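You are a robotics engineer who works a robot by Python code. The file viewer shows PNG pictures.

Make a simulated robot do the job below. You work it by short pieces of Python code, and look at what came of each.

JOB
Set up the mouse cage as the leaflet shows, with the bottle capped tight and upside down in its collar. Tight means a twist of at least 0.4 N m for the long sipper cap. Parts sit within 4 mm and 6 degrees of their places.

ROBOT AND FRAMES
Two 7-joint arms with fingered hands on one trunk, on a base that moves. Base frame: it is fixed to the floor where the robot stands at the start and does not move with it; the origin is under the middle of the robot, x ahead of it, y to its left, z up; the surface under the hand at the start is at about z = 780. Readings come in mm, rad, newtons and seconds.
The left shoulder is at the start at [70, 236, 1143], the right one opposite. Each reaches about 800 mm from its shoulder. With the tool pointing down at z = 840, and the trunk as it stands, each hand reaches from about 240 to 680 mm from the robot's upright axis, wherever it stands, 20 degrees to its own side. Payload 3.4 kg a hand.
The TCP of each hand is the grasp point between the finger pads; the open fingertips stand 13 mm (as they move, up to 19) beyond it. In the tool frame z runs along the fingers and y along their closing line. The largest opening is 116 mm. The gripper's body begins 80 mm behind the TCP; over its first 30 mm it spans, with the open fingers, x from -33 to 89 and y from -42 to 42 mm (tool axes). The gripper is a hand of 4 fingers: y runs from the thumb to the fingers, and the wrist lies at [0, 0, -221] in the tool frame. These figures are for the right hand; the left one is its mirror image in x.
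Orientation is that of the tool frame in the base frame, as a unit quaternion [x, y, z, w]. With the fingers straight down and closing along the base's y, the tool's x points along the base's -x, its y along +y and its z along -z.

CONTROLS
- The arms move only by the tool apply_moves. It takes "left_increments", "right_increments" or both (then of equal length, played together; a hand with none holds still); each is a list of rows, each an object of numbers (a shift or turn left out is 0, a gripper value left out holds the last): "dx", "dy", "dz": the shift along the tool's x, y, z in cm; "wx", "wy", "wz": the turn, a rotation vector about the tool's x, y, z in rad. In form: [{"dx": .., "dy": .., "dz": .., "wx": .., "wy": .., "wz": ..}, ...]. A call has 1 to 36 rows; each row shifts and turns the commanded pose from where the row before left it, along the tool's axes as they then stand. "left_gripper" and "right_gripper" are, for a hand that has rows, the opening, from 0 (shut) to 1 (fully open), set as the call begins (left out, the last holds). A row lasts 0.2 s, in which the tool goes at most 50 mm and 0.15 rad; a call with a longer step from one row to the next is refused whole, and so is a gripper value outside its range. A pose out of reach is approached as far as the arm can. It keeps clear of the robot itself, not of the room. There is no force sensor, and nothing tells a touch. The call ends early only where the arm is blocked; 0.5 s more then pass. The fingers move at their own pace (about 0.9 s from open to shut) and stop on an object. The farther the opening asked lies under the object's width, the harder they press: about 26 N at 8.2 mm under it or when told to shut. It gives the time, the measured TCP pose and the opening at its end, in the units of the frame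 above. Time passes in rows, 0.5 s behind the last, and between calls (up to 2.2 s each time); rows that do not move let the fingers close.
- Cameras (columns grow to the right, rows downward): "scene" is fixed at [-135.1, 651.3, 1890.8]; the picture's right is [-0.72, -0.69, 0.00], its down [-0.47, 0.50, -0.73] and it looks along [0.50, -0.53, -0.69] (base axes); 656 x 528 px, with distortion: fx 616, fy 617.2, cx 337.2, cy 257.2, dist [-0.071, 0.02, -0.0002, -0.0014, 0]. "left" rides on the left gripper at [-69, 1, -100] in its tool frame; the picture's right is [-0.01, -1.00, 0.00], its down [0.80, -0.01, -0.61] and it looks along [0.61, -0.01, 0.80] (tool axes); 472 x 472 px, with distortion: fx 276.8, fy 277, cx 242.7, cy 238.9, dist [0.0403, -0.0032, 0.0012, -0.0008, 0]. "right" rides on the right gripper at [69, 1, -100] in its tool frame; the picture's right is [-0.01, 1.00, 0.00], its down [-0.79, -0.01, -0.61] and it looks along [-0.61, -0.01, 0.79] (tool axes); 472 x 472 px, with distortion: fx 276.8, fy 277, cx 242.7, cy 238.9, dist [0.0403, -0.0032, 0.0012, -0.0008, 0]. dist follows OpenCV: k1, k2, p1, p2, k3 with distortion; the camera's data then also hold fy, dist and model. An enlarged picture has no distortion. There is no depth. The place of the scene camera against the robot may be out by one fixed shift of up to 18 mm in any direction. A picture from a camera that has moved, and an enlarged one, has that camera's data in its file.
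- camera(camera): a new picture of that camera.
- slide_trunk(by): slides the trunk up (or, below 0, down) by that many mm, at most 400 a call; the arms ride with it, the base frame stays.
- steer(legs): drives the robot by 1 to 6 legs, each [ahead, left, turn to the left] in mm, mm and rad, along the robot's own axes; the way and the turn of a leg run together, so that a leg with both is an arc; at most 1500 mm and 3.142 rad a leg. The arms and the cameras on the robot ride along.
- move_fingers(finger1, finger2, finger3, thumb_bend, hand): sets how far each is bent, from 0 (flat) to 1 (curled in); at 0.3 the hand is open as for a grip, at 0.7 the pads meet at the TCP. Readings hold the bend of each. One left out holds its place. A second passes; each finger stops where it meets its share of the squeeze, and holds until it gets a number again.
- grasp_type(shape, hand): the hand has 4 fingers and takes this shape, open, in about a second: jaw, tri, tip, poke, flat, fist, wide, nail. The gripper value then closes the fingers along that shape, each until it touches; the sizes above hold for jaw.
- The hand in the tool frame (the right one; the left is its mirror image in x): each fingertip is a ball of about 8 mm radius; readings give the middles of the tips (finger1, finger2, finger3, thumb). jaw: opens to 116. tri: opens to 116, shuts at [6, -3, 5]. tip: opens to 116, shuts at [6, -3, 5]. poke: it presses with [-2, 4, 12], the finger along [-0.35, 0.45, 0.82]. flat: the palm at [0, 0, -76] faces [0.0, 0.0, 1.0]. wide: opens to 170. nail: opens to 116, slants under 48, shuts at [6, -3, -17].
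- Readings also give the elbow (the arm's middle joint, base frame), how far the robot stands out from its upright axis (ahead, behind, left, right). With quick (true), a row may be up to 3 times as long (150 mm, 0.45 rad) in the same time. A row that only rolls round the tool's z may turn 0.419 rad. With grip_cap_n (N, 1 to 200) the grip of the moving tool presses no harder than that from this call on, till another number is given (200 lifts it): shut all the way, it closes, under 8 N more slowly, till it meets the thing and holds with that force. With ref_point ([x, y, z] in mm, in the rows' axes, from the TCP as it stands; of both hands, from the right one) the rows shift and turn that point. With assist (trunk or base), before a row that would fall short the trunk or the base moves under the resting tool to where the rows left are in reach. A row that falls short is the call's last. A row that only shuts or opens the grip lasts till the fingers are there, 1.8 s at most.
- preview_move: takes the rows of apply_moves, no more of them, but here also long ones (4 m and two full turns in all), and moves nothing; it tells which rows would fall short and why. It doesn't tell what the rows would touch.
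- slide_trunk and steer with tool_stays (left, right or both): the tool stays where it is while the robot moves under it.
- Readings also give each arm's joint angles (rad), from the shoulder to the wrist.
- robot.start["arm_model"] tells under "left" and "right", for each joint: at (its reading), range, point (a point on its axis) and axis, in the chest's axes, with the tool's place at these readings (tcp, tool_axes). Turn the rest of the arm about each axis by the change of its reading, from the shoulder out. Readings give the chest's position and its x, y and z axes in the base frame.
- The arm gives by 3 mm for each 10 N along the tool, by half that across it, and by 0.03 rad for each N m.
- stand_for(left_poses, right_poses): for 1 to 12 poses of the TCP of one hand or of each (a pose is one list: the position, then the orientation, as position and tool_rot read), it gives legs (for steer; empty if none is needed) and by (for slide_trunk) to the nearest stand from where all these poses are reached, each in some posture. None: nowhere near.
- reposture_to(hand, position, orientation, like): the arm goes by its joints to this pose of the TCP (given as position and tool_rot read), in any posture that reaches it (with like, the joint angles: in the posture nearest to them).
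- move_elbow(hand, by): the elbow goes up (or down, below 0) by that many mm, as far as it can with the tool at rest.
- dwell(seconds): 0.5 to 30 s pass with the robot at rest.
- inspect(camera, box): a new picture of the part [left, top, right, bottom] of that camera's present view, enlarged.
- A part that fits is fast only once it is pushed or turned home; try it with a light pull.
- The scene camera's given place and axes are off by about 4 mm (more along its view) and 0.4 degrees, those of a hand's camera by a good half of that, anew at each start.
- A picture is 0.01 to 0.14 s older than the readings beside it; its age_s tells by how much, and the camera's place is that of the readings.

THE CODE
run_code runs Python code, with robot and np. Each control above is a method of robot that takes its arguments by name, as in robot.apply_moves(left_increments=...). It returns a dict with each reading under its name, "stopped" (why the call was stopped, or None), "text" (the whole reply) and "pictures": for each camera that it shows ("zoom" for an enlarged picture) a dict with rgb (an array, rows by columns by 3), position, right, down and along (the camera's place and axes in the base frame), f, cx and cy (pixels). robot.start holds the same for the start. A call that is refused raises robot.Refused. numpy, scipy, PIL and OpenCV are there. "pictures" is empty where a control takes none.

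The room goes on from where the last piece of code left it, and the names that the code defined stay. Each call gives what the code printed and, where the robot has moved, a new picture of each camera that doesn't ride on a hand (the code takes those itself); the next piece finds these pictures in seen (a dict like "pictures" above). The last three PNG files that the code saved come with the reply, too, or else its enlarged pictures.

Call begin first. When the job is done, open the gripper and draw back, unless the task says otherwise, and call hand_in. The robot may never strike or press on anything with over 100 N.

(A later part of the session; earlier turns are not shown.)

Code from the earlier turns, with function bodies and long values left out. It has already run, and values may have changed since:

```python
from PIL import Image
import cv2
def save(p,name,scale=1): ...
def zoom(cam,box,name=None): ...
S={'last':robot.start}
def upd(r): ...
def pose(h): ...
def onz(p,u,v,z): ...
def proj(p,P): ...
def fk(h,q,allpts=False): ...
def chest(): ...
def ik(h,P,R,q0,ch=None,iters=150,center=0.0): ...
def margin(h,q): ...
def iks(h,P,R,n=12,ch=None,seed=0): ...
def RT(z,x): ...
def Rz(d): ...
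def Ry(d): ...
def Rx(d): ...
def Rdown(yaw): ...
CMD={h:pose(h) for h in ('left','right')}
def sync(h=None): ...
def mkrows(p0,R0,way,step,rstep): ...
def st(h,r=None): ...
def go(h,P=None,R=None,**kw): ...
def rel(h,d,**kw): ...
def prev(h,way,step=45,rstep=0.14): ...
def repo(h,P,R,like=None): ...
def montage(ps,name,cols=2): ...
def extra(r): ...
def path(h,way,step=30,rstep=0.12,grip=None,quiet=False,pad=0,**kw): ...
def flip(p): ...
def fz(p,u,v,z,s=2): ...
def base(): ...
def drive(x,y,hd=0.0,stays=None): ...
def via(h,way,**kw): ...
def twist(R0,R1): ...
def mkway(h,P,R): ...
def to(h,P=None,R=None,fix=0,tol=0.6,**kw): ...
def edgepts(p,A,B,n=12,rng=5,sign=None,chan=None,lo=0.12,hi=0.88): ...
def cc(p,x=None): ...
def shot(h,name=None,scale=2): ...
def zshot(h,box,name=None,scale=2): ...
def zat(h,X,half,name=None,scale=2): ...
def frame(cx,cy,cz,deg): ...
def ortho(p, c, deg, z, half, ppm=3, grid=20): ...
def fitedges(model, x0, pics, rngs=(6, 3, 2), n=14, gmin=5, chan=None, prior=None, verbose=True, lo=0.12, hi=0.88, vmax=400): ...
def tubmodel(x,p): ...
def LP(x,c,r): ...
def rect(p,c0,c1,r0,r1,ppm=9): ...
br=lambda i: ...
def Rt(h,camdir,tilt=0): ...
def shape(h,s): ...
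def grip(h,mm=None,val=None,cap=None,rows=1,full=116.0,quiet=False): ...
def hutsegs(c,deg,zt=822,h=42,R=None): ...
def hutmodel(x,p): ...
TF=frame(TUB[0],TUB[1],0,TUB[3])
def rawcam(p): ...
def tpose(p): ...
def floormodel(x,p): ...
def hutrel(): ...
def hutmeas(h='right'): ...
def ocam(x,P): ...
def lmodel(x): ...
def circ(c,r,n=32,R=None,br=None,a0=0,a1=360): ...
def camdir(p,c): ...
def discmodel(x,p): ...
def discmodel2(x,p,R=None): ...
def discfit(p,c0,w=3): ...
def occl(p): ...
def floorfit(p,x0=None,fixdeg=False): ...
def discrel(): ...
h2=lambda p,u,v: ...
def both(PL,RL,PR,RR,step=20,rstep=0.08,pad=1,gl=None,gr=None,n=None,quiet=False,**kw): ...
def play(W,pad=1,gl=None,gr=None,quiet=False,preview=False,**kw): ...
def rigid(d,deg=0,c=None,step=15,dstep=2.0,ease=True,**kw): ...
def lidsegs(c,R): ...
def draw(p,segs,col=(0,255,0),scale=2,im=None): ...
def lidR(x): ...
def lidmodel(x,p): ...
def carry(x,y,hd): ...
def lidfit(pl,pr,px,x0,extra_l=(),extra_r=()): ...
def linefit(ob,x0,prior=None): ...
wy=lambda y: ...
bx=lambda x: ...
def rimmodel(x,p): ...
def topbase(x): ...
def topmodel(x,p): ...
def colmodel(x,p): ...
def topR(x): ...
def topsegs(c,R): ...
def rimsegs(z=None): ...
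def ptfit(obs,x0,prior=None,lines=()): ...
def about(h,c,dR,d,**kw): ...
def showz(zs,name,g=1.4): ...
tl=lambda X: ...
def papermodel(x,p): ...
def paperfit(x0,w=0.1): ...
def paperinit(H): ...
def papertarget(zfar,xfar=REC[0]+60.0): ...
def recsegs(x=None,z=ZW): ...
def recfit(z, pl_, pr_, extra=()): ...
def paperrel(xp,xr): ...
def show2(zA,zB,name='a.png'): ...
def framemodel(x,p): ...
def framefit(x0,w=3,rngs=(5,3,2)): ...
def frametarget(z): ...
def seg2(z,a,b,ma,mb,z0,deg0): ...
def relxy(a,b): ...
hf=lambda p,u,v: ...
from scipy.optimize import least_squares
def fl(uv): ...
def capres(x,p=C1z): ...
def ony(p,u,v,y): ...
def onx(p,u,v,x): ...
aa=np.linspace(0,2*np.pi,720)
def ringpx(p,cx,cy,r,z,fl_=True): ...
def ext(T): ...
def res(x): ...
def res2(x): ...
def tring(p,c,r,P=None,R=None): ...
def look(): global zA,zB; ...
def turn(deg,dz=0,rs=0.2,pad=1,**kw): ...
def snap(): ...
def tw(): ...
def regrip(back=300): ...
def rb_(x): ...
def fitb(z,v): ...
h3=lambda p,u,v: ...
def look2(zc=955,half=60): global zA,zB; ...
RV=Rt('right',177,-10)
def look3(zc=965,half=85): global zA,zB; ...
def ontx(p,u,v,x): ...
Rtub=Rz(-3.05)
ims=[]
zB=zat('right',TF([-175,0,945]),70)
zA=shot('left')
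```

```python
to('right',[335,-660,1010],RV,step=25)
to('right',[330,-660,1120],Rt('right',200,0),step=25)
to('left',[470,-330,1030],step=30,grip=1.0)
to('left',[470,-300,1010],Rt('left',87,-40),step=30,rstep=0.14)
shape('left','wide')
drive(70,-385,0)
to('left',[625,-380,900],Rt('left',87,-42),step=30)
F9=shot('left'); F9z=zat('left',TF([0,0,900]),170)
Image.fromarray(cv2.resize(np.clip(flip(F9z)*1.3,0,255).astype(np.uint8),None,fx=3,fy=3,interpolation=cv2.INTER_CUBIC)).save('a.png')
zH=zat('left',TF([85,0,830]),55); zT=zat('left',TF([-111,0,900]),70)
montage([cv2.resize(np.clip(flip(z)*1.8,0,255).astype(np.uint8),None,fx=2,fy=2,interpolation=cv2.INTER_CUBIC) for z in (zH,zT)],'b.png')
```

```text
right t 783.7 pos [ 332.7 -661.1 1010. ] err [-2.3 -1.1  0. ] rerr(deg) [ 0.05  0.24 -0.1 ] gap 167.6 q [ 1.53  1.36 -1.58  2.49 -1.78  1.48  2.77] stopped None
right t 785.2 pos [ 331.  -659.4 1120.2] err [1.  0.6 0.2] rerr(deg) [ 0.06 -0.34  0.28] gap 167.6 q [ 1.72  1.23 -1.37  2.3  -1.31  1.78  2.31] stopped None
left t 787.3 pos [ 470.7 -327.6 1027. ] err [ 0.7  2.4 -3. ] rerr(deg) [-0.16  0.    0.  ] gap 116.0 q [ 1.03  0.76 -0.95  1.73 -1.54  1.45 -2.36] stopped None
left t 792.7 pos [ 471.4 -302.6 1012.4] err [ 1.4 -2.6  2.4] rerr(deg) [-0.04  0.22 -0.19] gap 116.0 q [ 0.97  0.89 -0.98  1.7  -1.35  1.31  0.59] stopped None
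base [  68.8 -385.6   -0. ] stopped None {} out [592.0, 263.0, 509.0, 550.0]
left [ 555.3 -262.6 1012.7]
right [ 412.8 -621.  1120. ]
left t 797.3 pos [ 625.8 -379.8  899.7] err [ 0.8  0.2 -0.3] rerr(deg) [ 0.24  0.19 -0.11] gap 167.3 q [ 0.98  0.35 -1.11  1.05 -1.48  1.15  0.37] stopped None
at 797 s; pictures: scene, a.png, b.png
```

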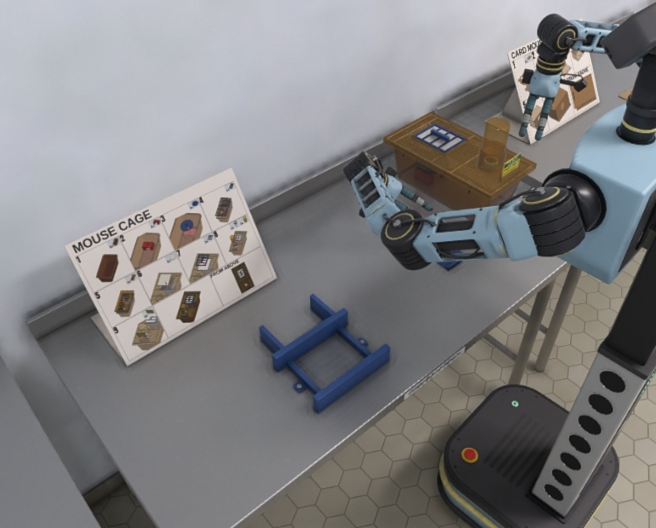

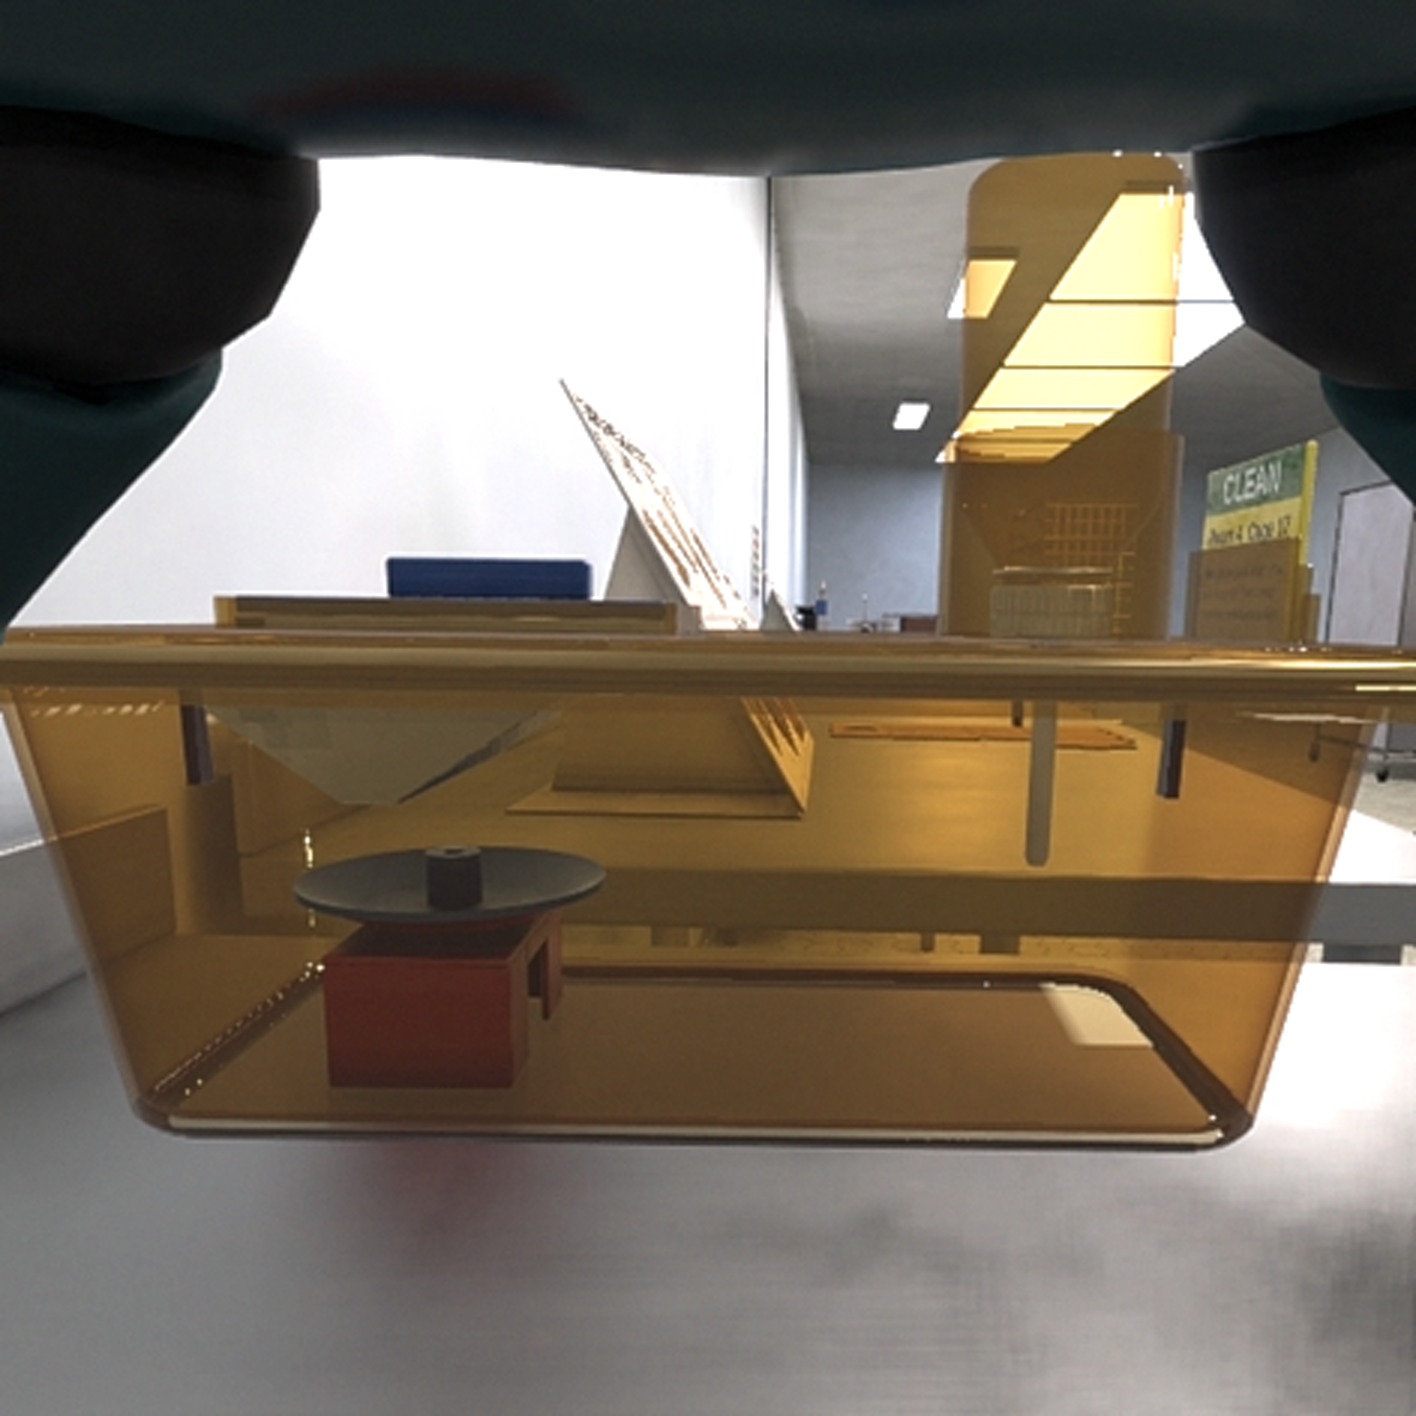

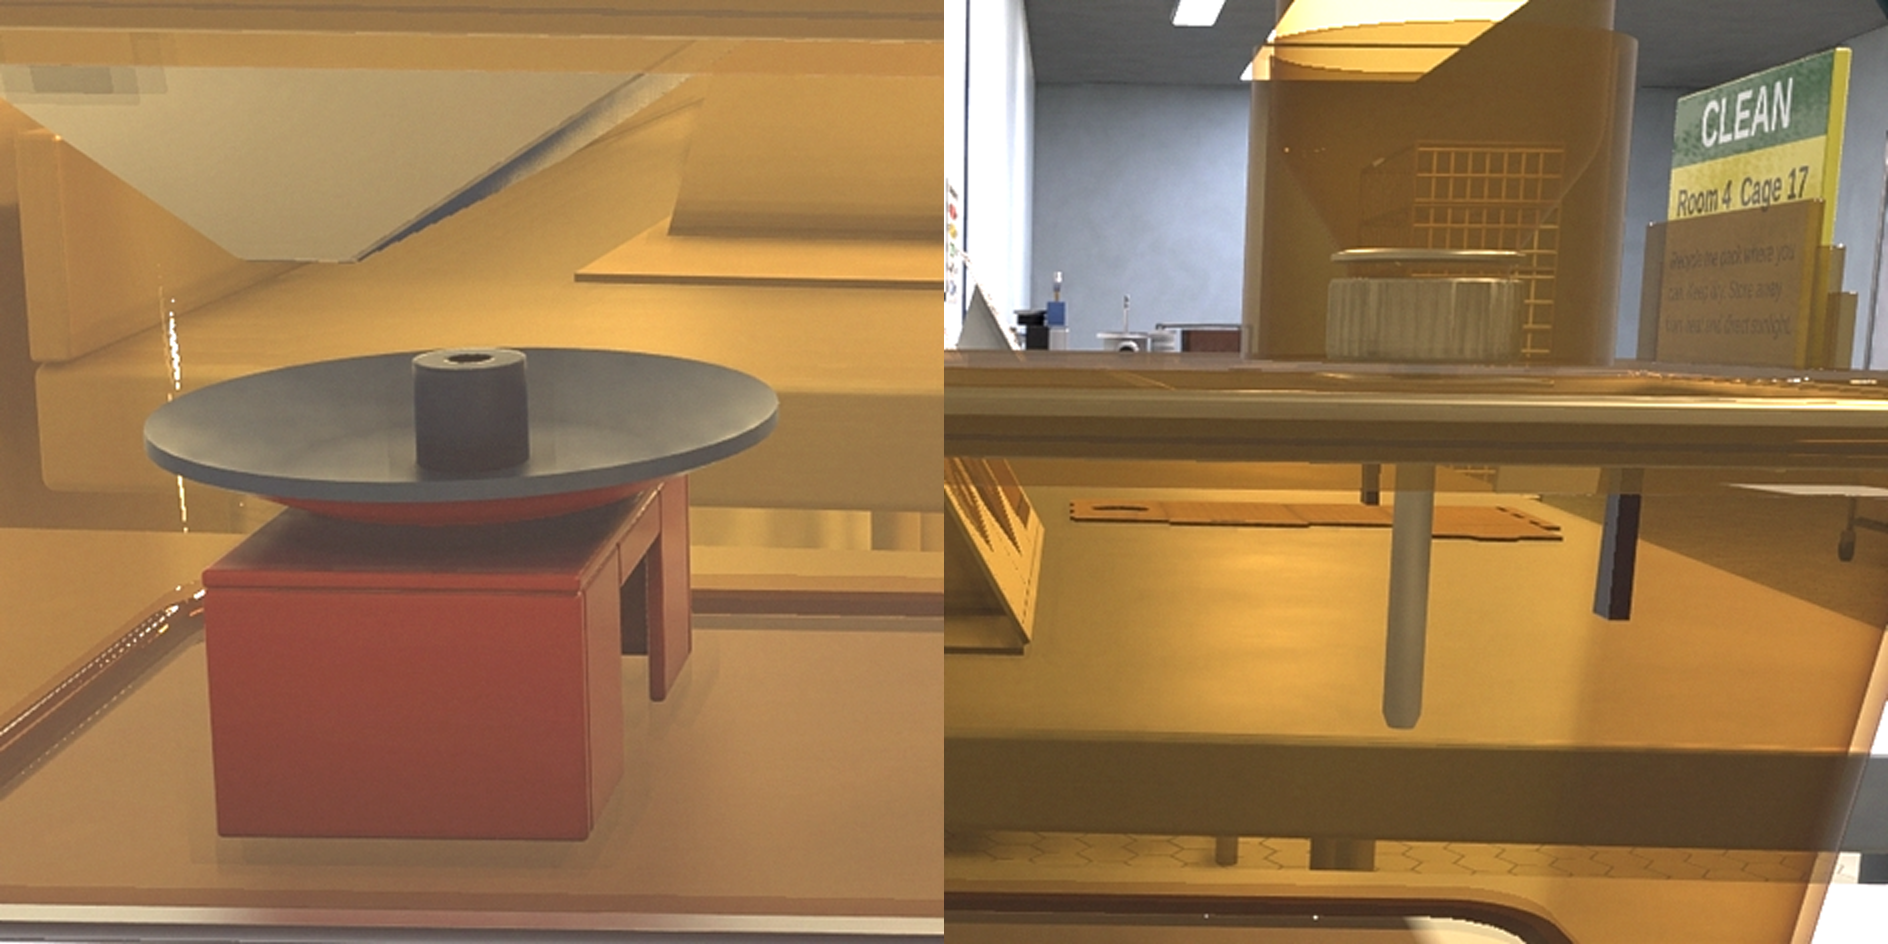

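```python
im=np.clip(flip(zH)*1.8,0,255).astype(np.uint8)
obs=np.array([(144,433),(778,402),(200,394),(300,364),(600,350),(700,364),(200,466),(300,479),(400,483),(500,481),(600,470),(700,451)],float)
def f(x):
    cx,cz,r,ax,ay=x; Rr=Rtub@Rx(ax)@Ry(ay); c=TF([cx,0.5,cz])
    X=c+np.stack([r*np.cos(aa),r*np.sin(aa),0*aa],1)@Rr.T; T=fl(proj(zH,X))
    return [np.min(np.linalg.norm(T-o,axis=1)) for o in obs]
s=least_squares(f,[85,840,48,0,0]); print(s.x.round(1),np.round(s.fun,1))
print('hut near-bottom corners',tl(onz(*hf(zH,218,836),783)),tl(onz(*hf(zH,590,840),783)))
names=[n for n in ('H1z','H2z','H3z','H4z','D1z','D2z','q1z','L4zc') if n in globals()]
montage([cv2.resize(np.clip(globals()[n]['rgb']*1.3,0,255).astype(np.uint8),(472,472)) for n in names],'a.png',cols=4); print(names)
```

```text
[ 83.6 841.   50.1   0.1  -0.3] [0.1 0.4 3.7 2.6 1.4 1.1 1.  1.5 1.  0.5 0.2 1. ]
hut near-bottom corners [113.44  41.58 783.  ] [ 56.63  41.31 783.  ]
['H1z', 'H2z', 'H3z', 'H4z', 'D1z', 'D2z', 'q1z', 'L4zc']
at 797 s; pictures: a.png
```

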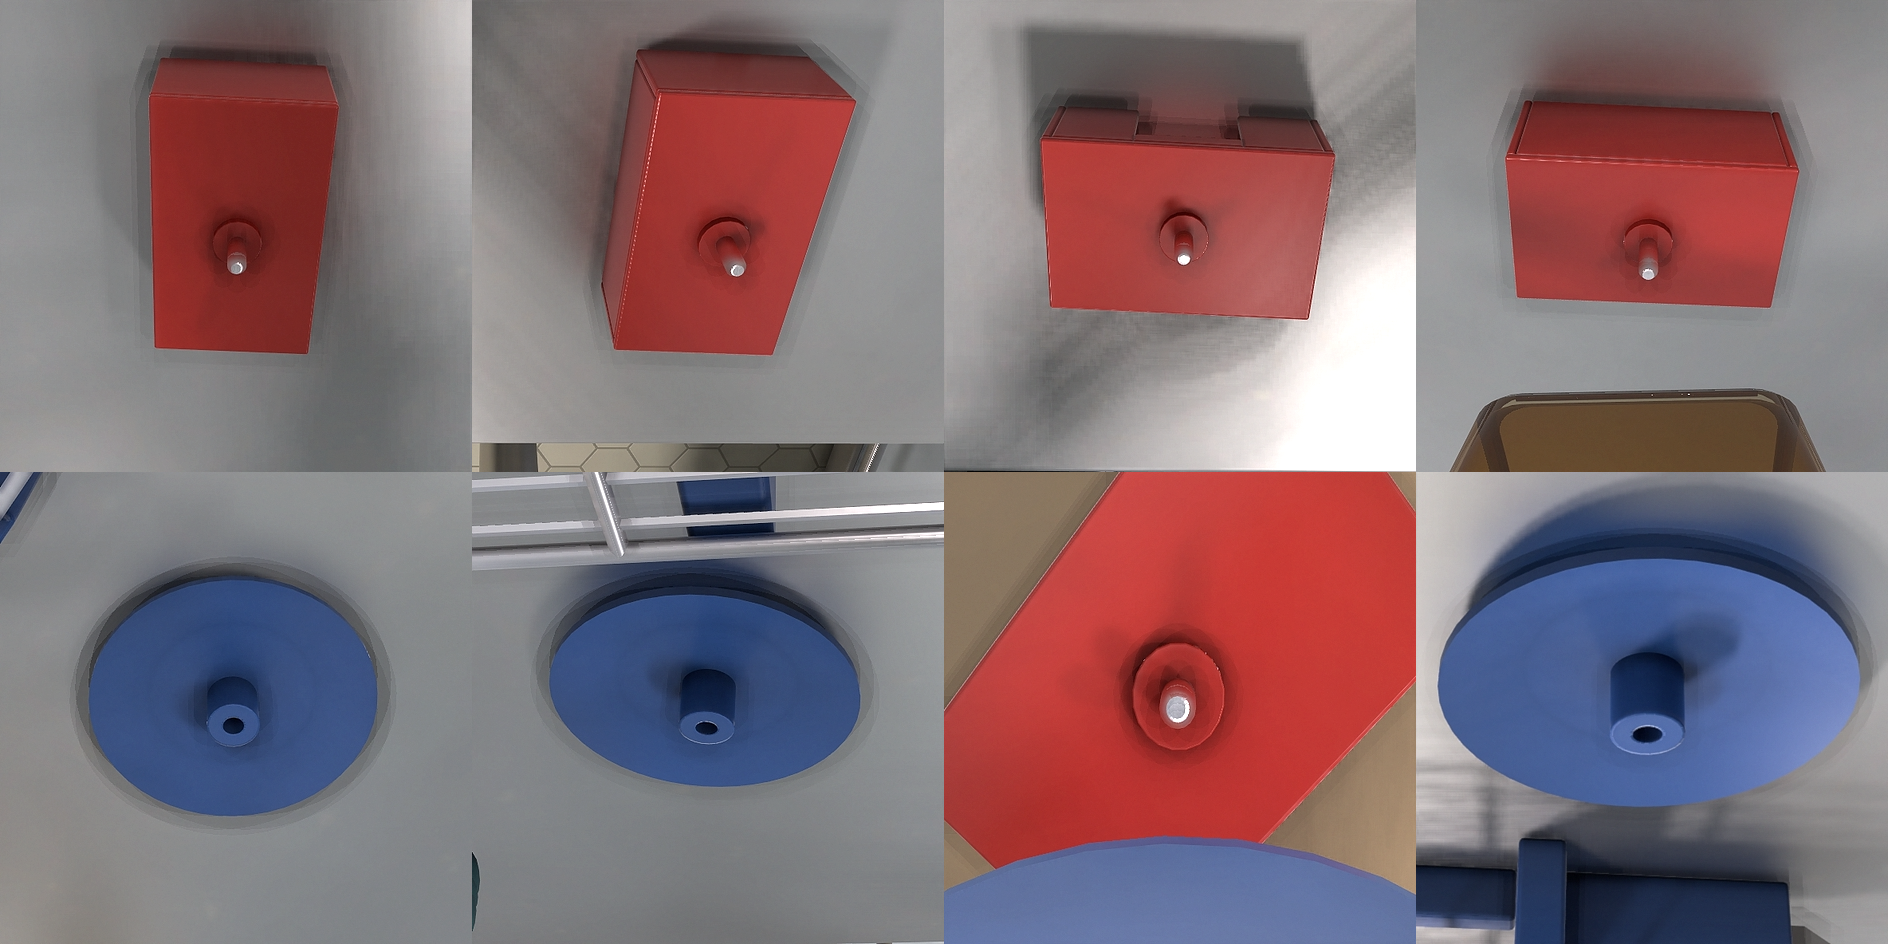

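```python
to('left',[520,-230,1040],step=30)
shape('left','jaw'); shape('right','jaw')
drive(-150,-300,0)
upd(robot.dwell(seconds=2))
print(S['last']['left_finger_gap'],S['last']['right_finger_gap'])
z=zoom('scene',[365,90,555,243]); save(z,'a.png',2)
```

```text
left t 800.1 pos [ 519.  -230.8 1041.1] err [-1.  -0.8  1.1] rerr(deg) [-0.   -0.15  0.06] gap 167.3 q [ 0.91  1.08 -0.89  1.87 -1.23  1.3   0.58] stopped None
base [-149.1  -294.2    -0.01] stopped None {} out [526.0, 263.0, 541.0, 549.0]
left [ 302.2 -146.8 1040.6]
right [ 198.2 -534.7 1119.2]
116.1 116.2
at 806 s; pictures: scene, a.png
```

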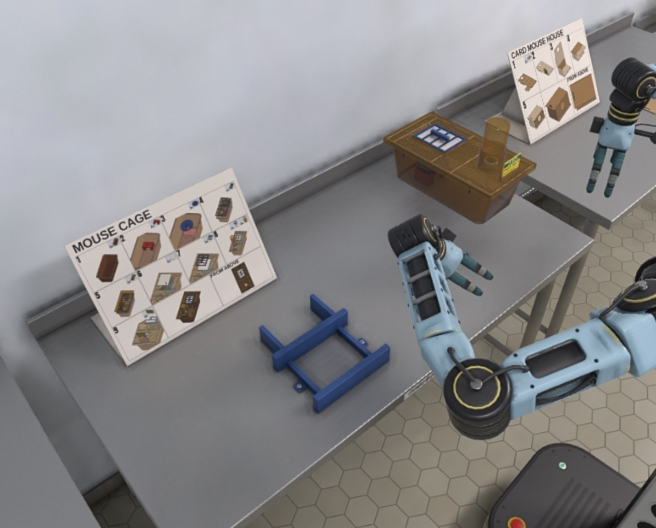

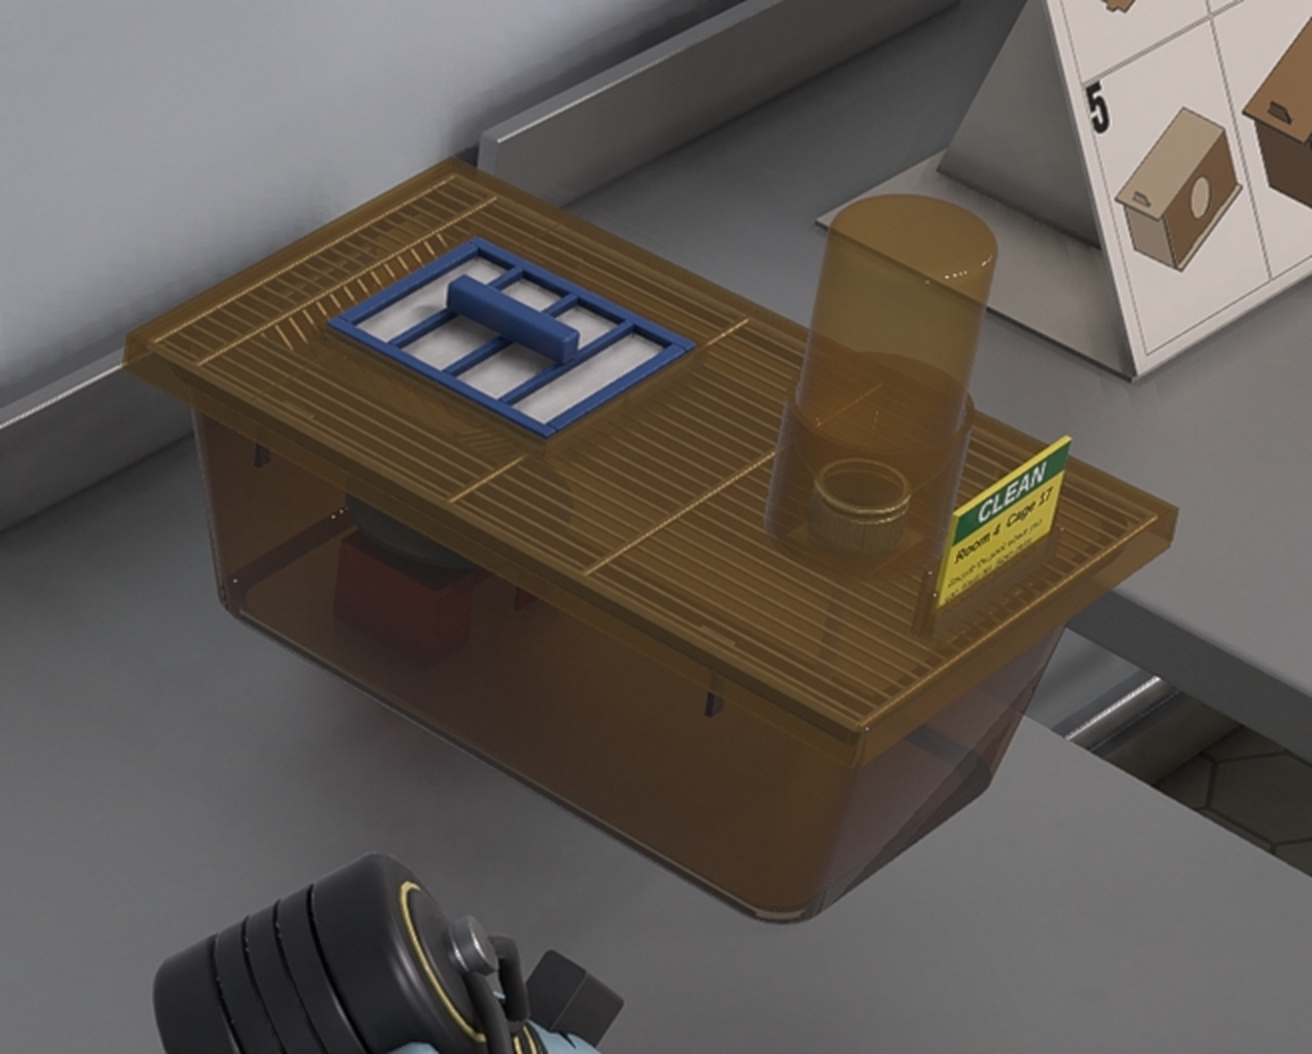

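Request:
hand_in()

```text
Handed in.
```

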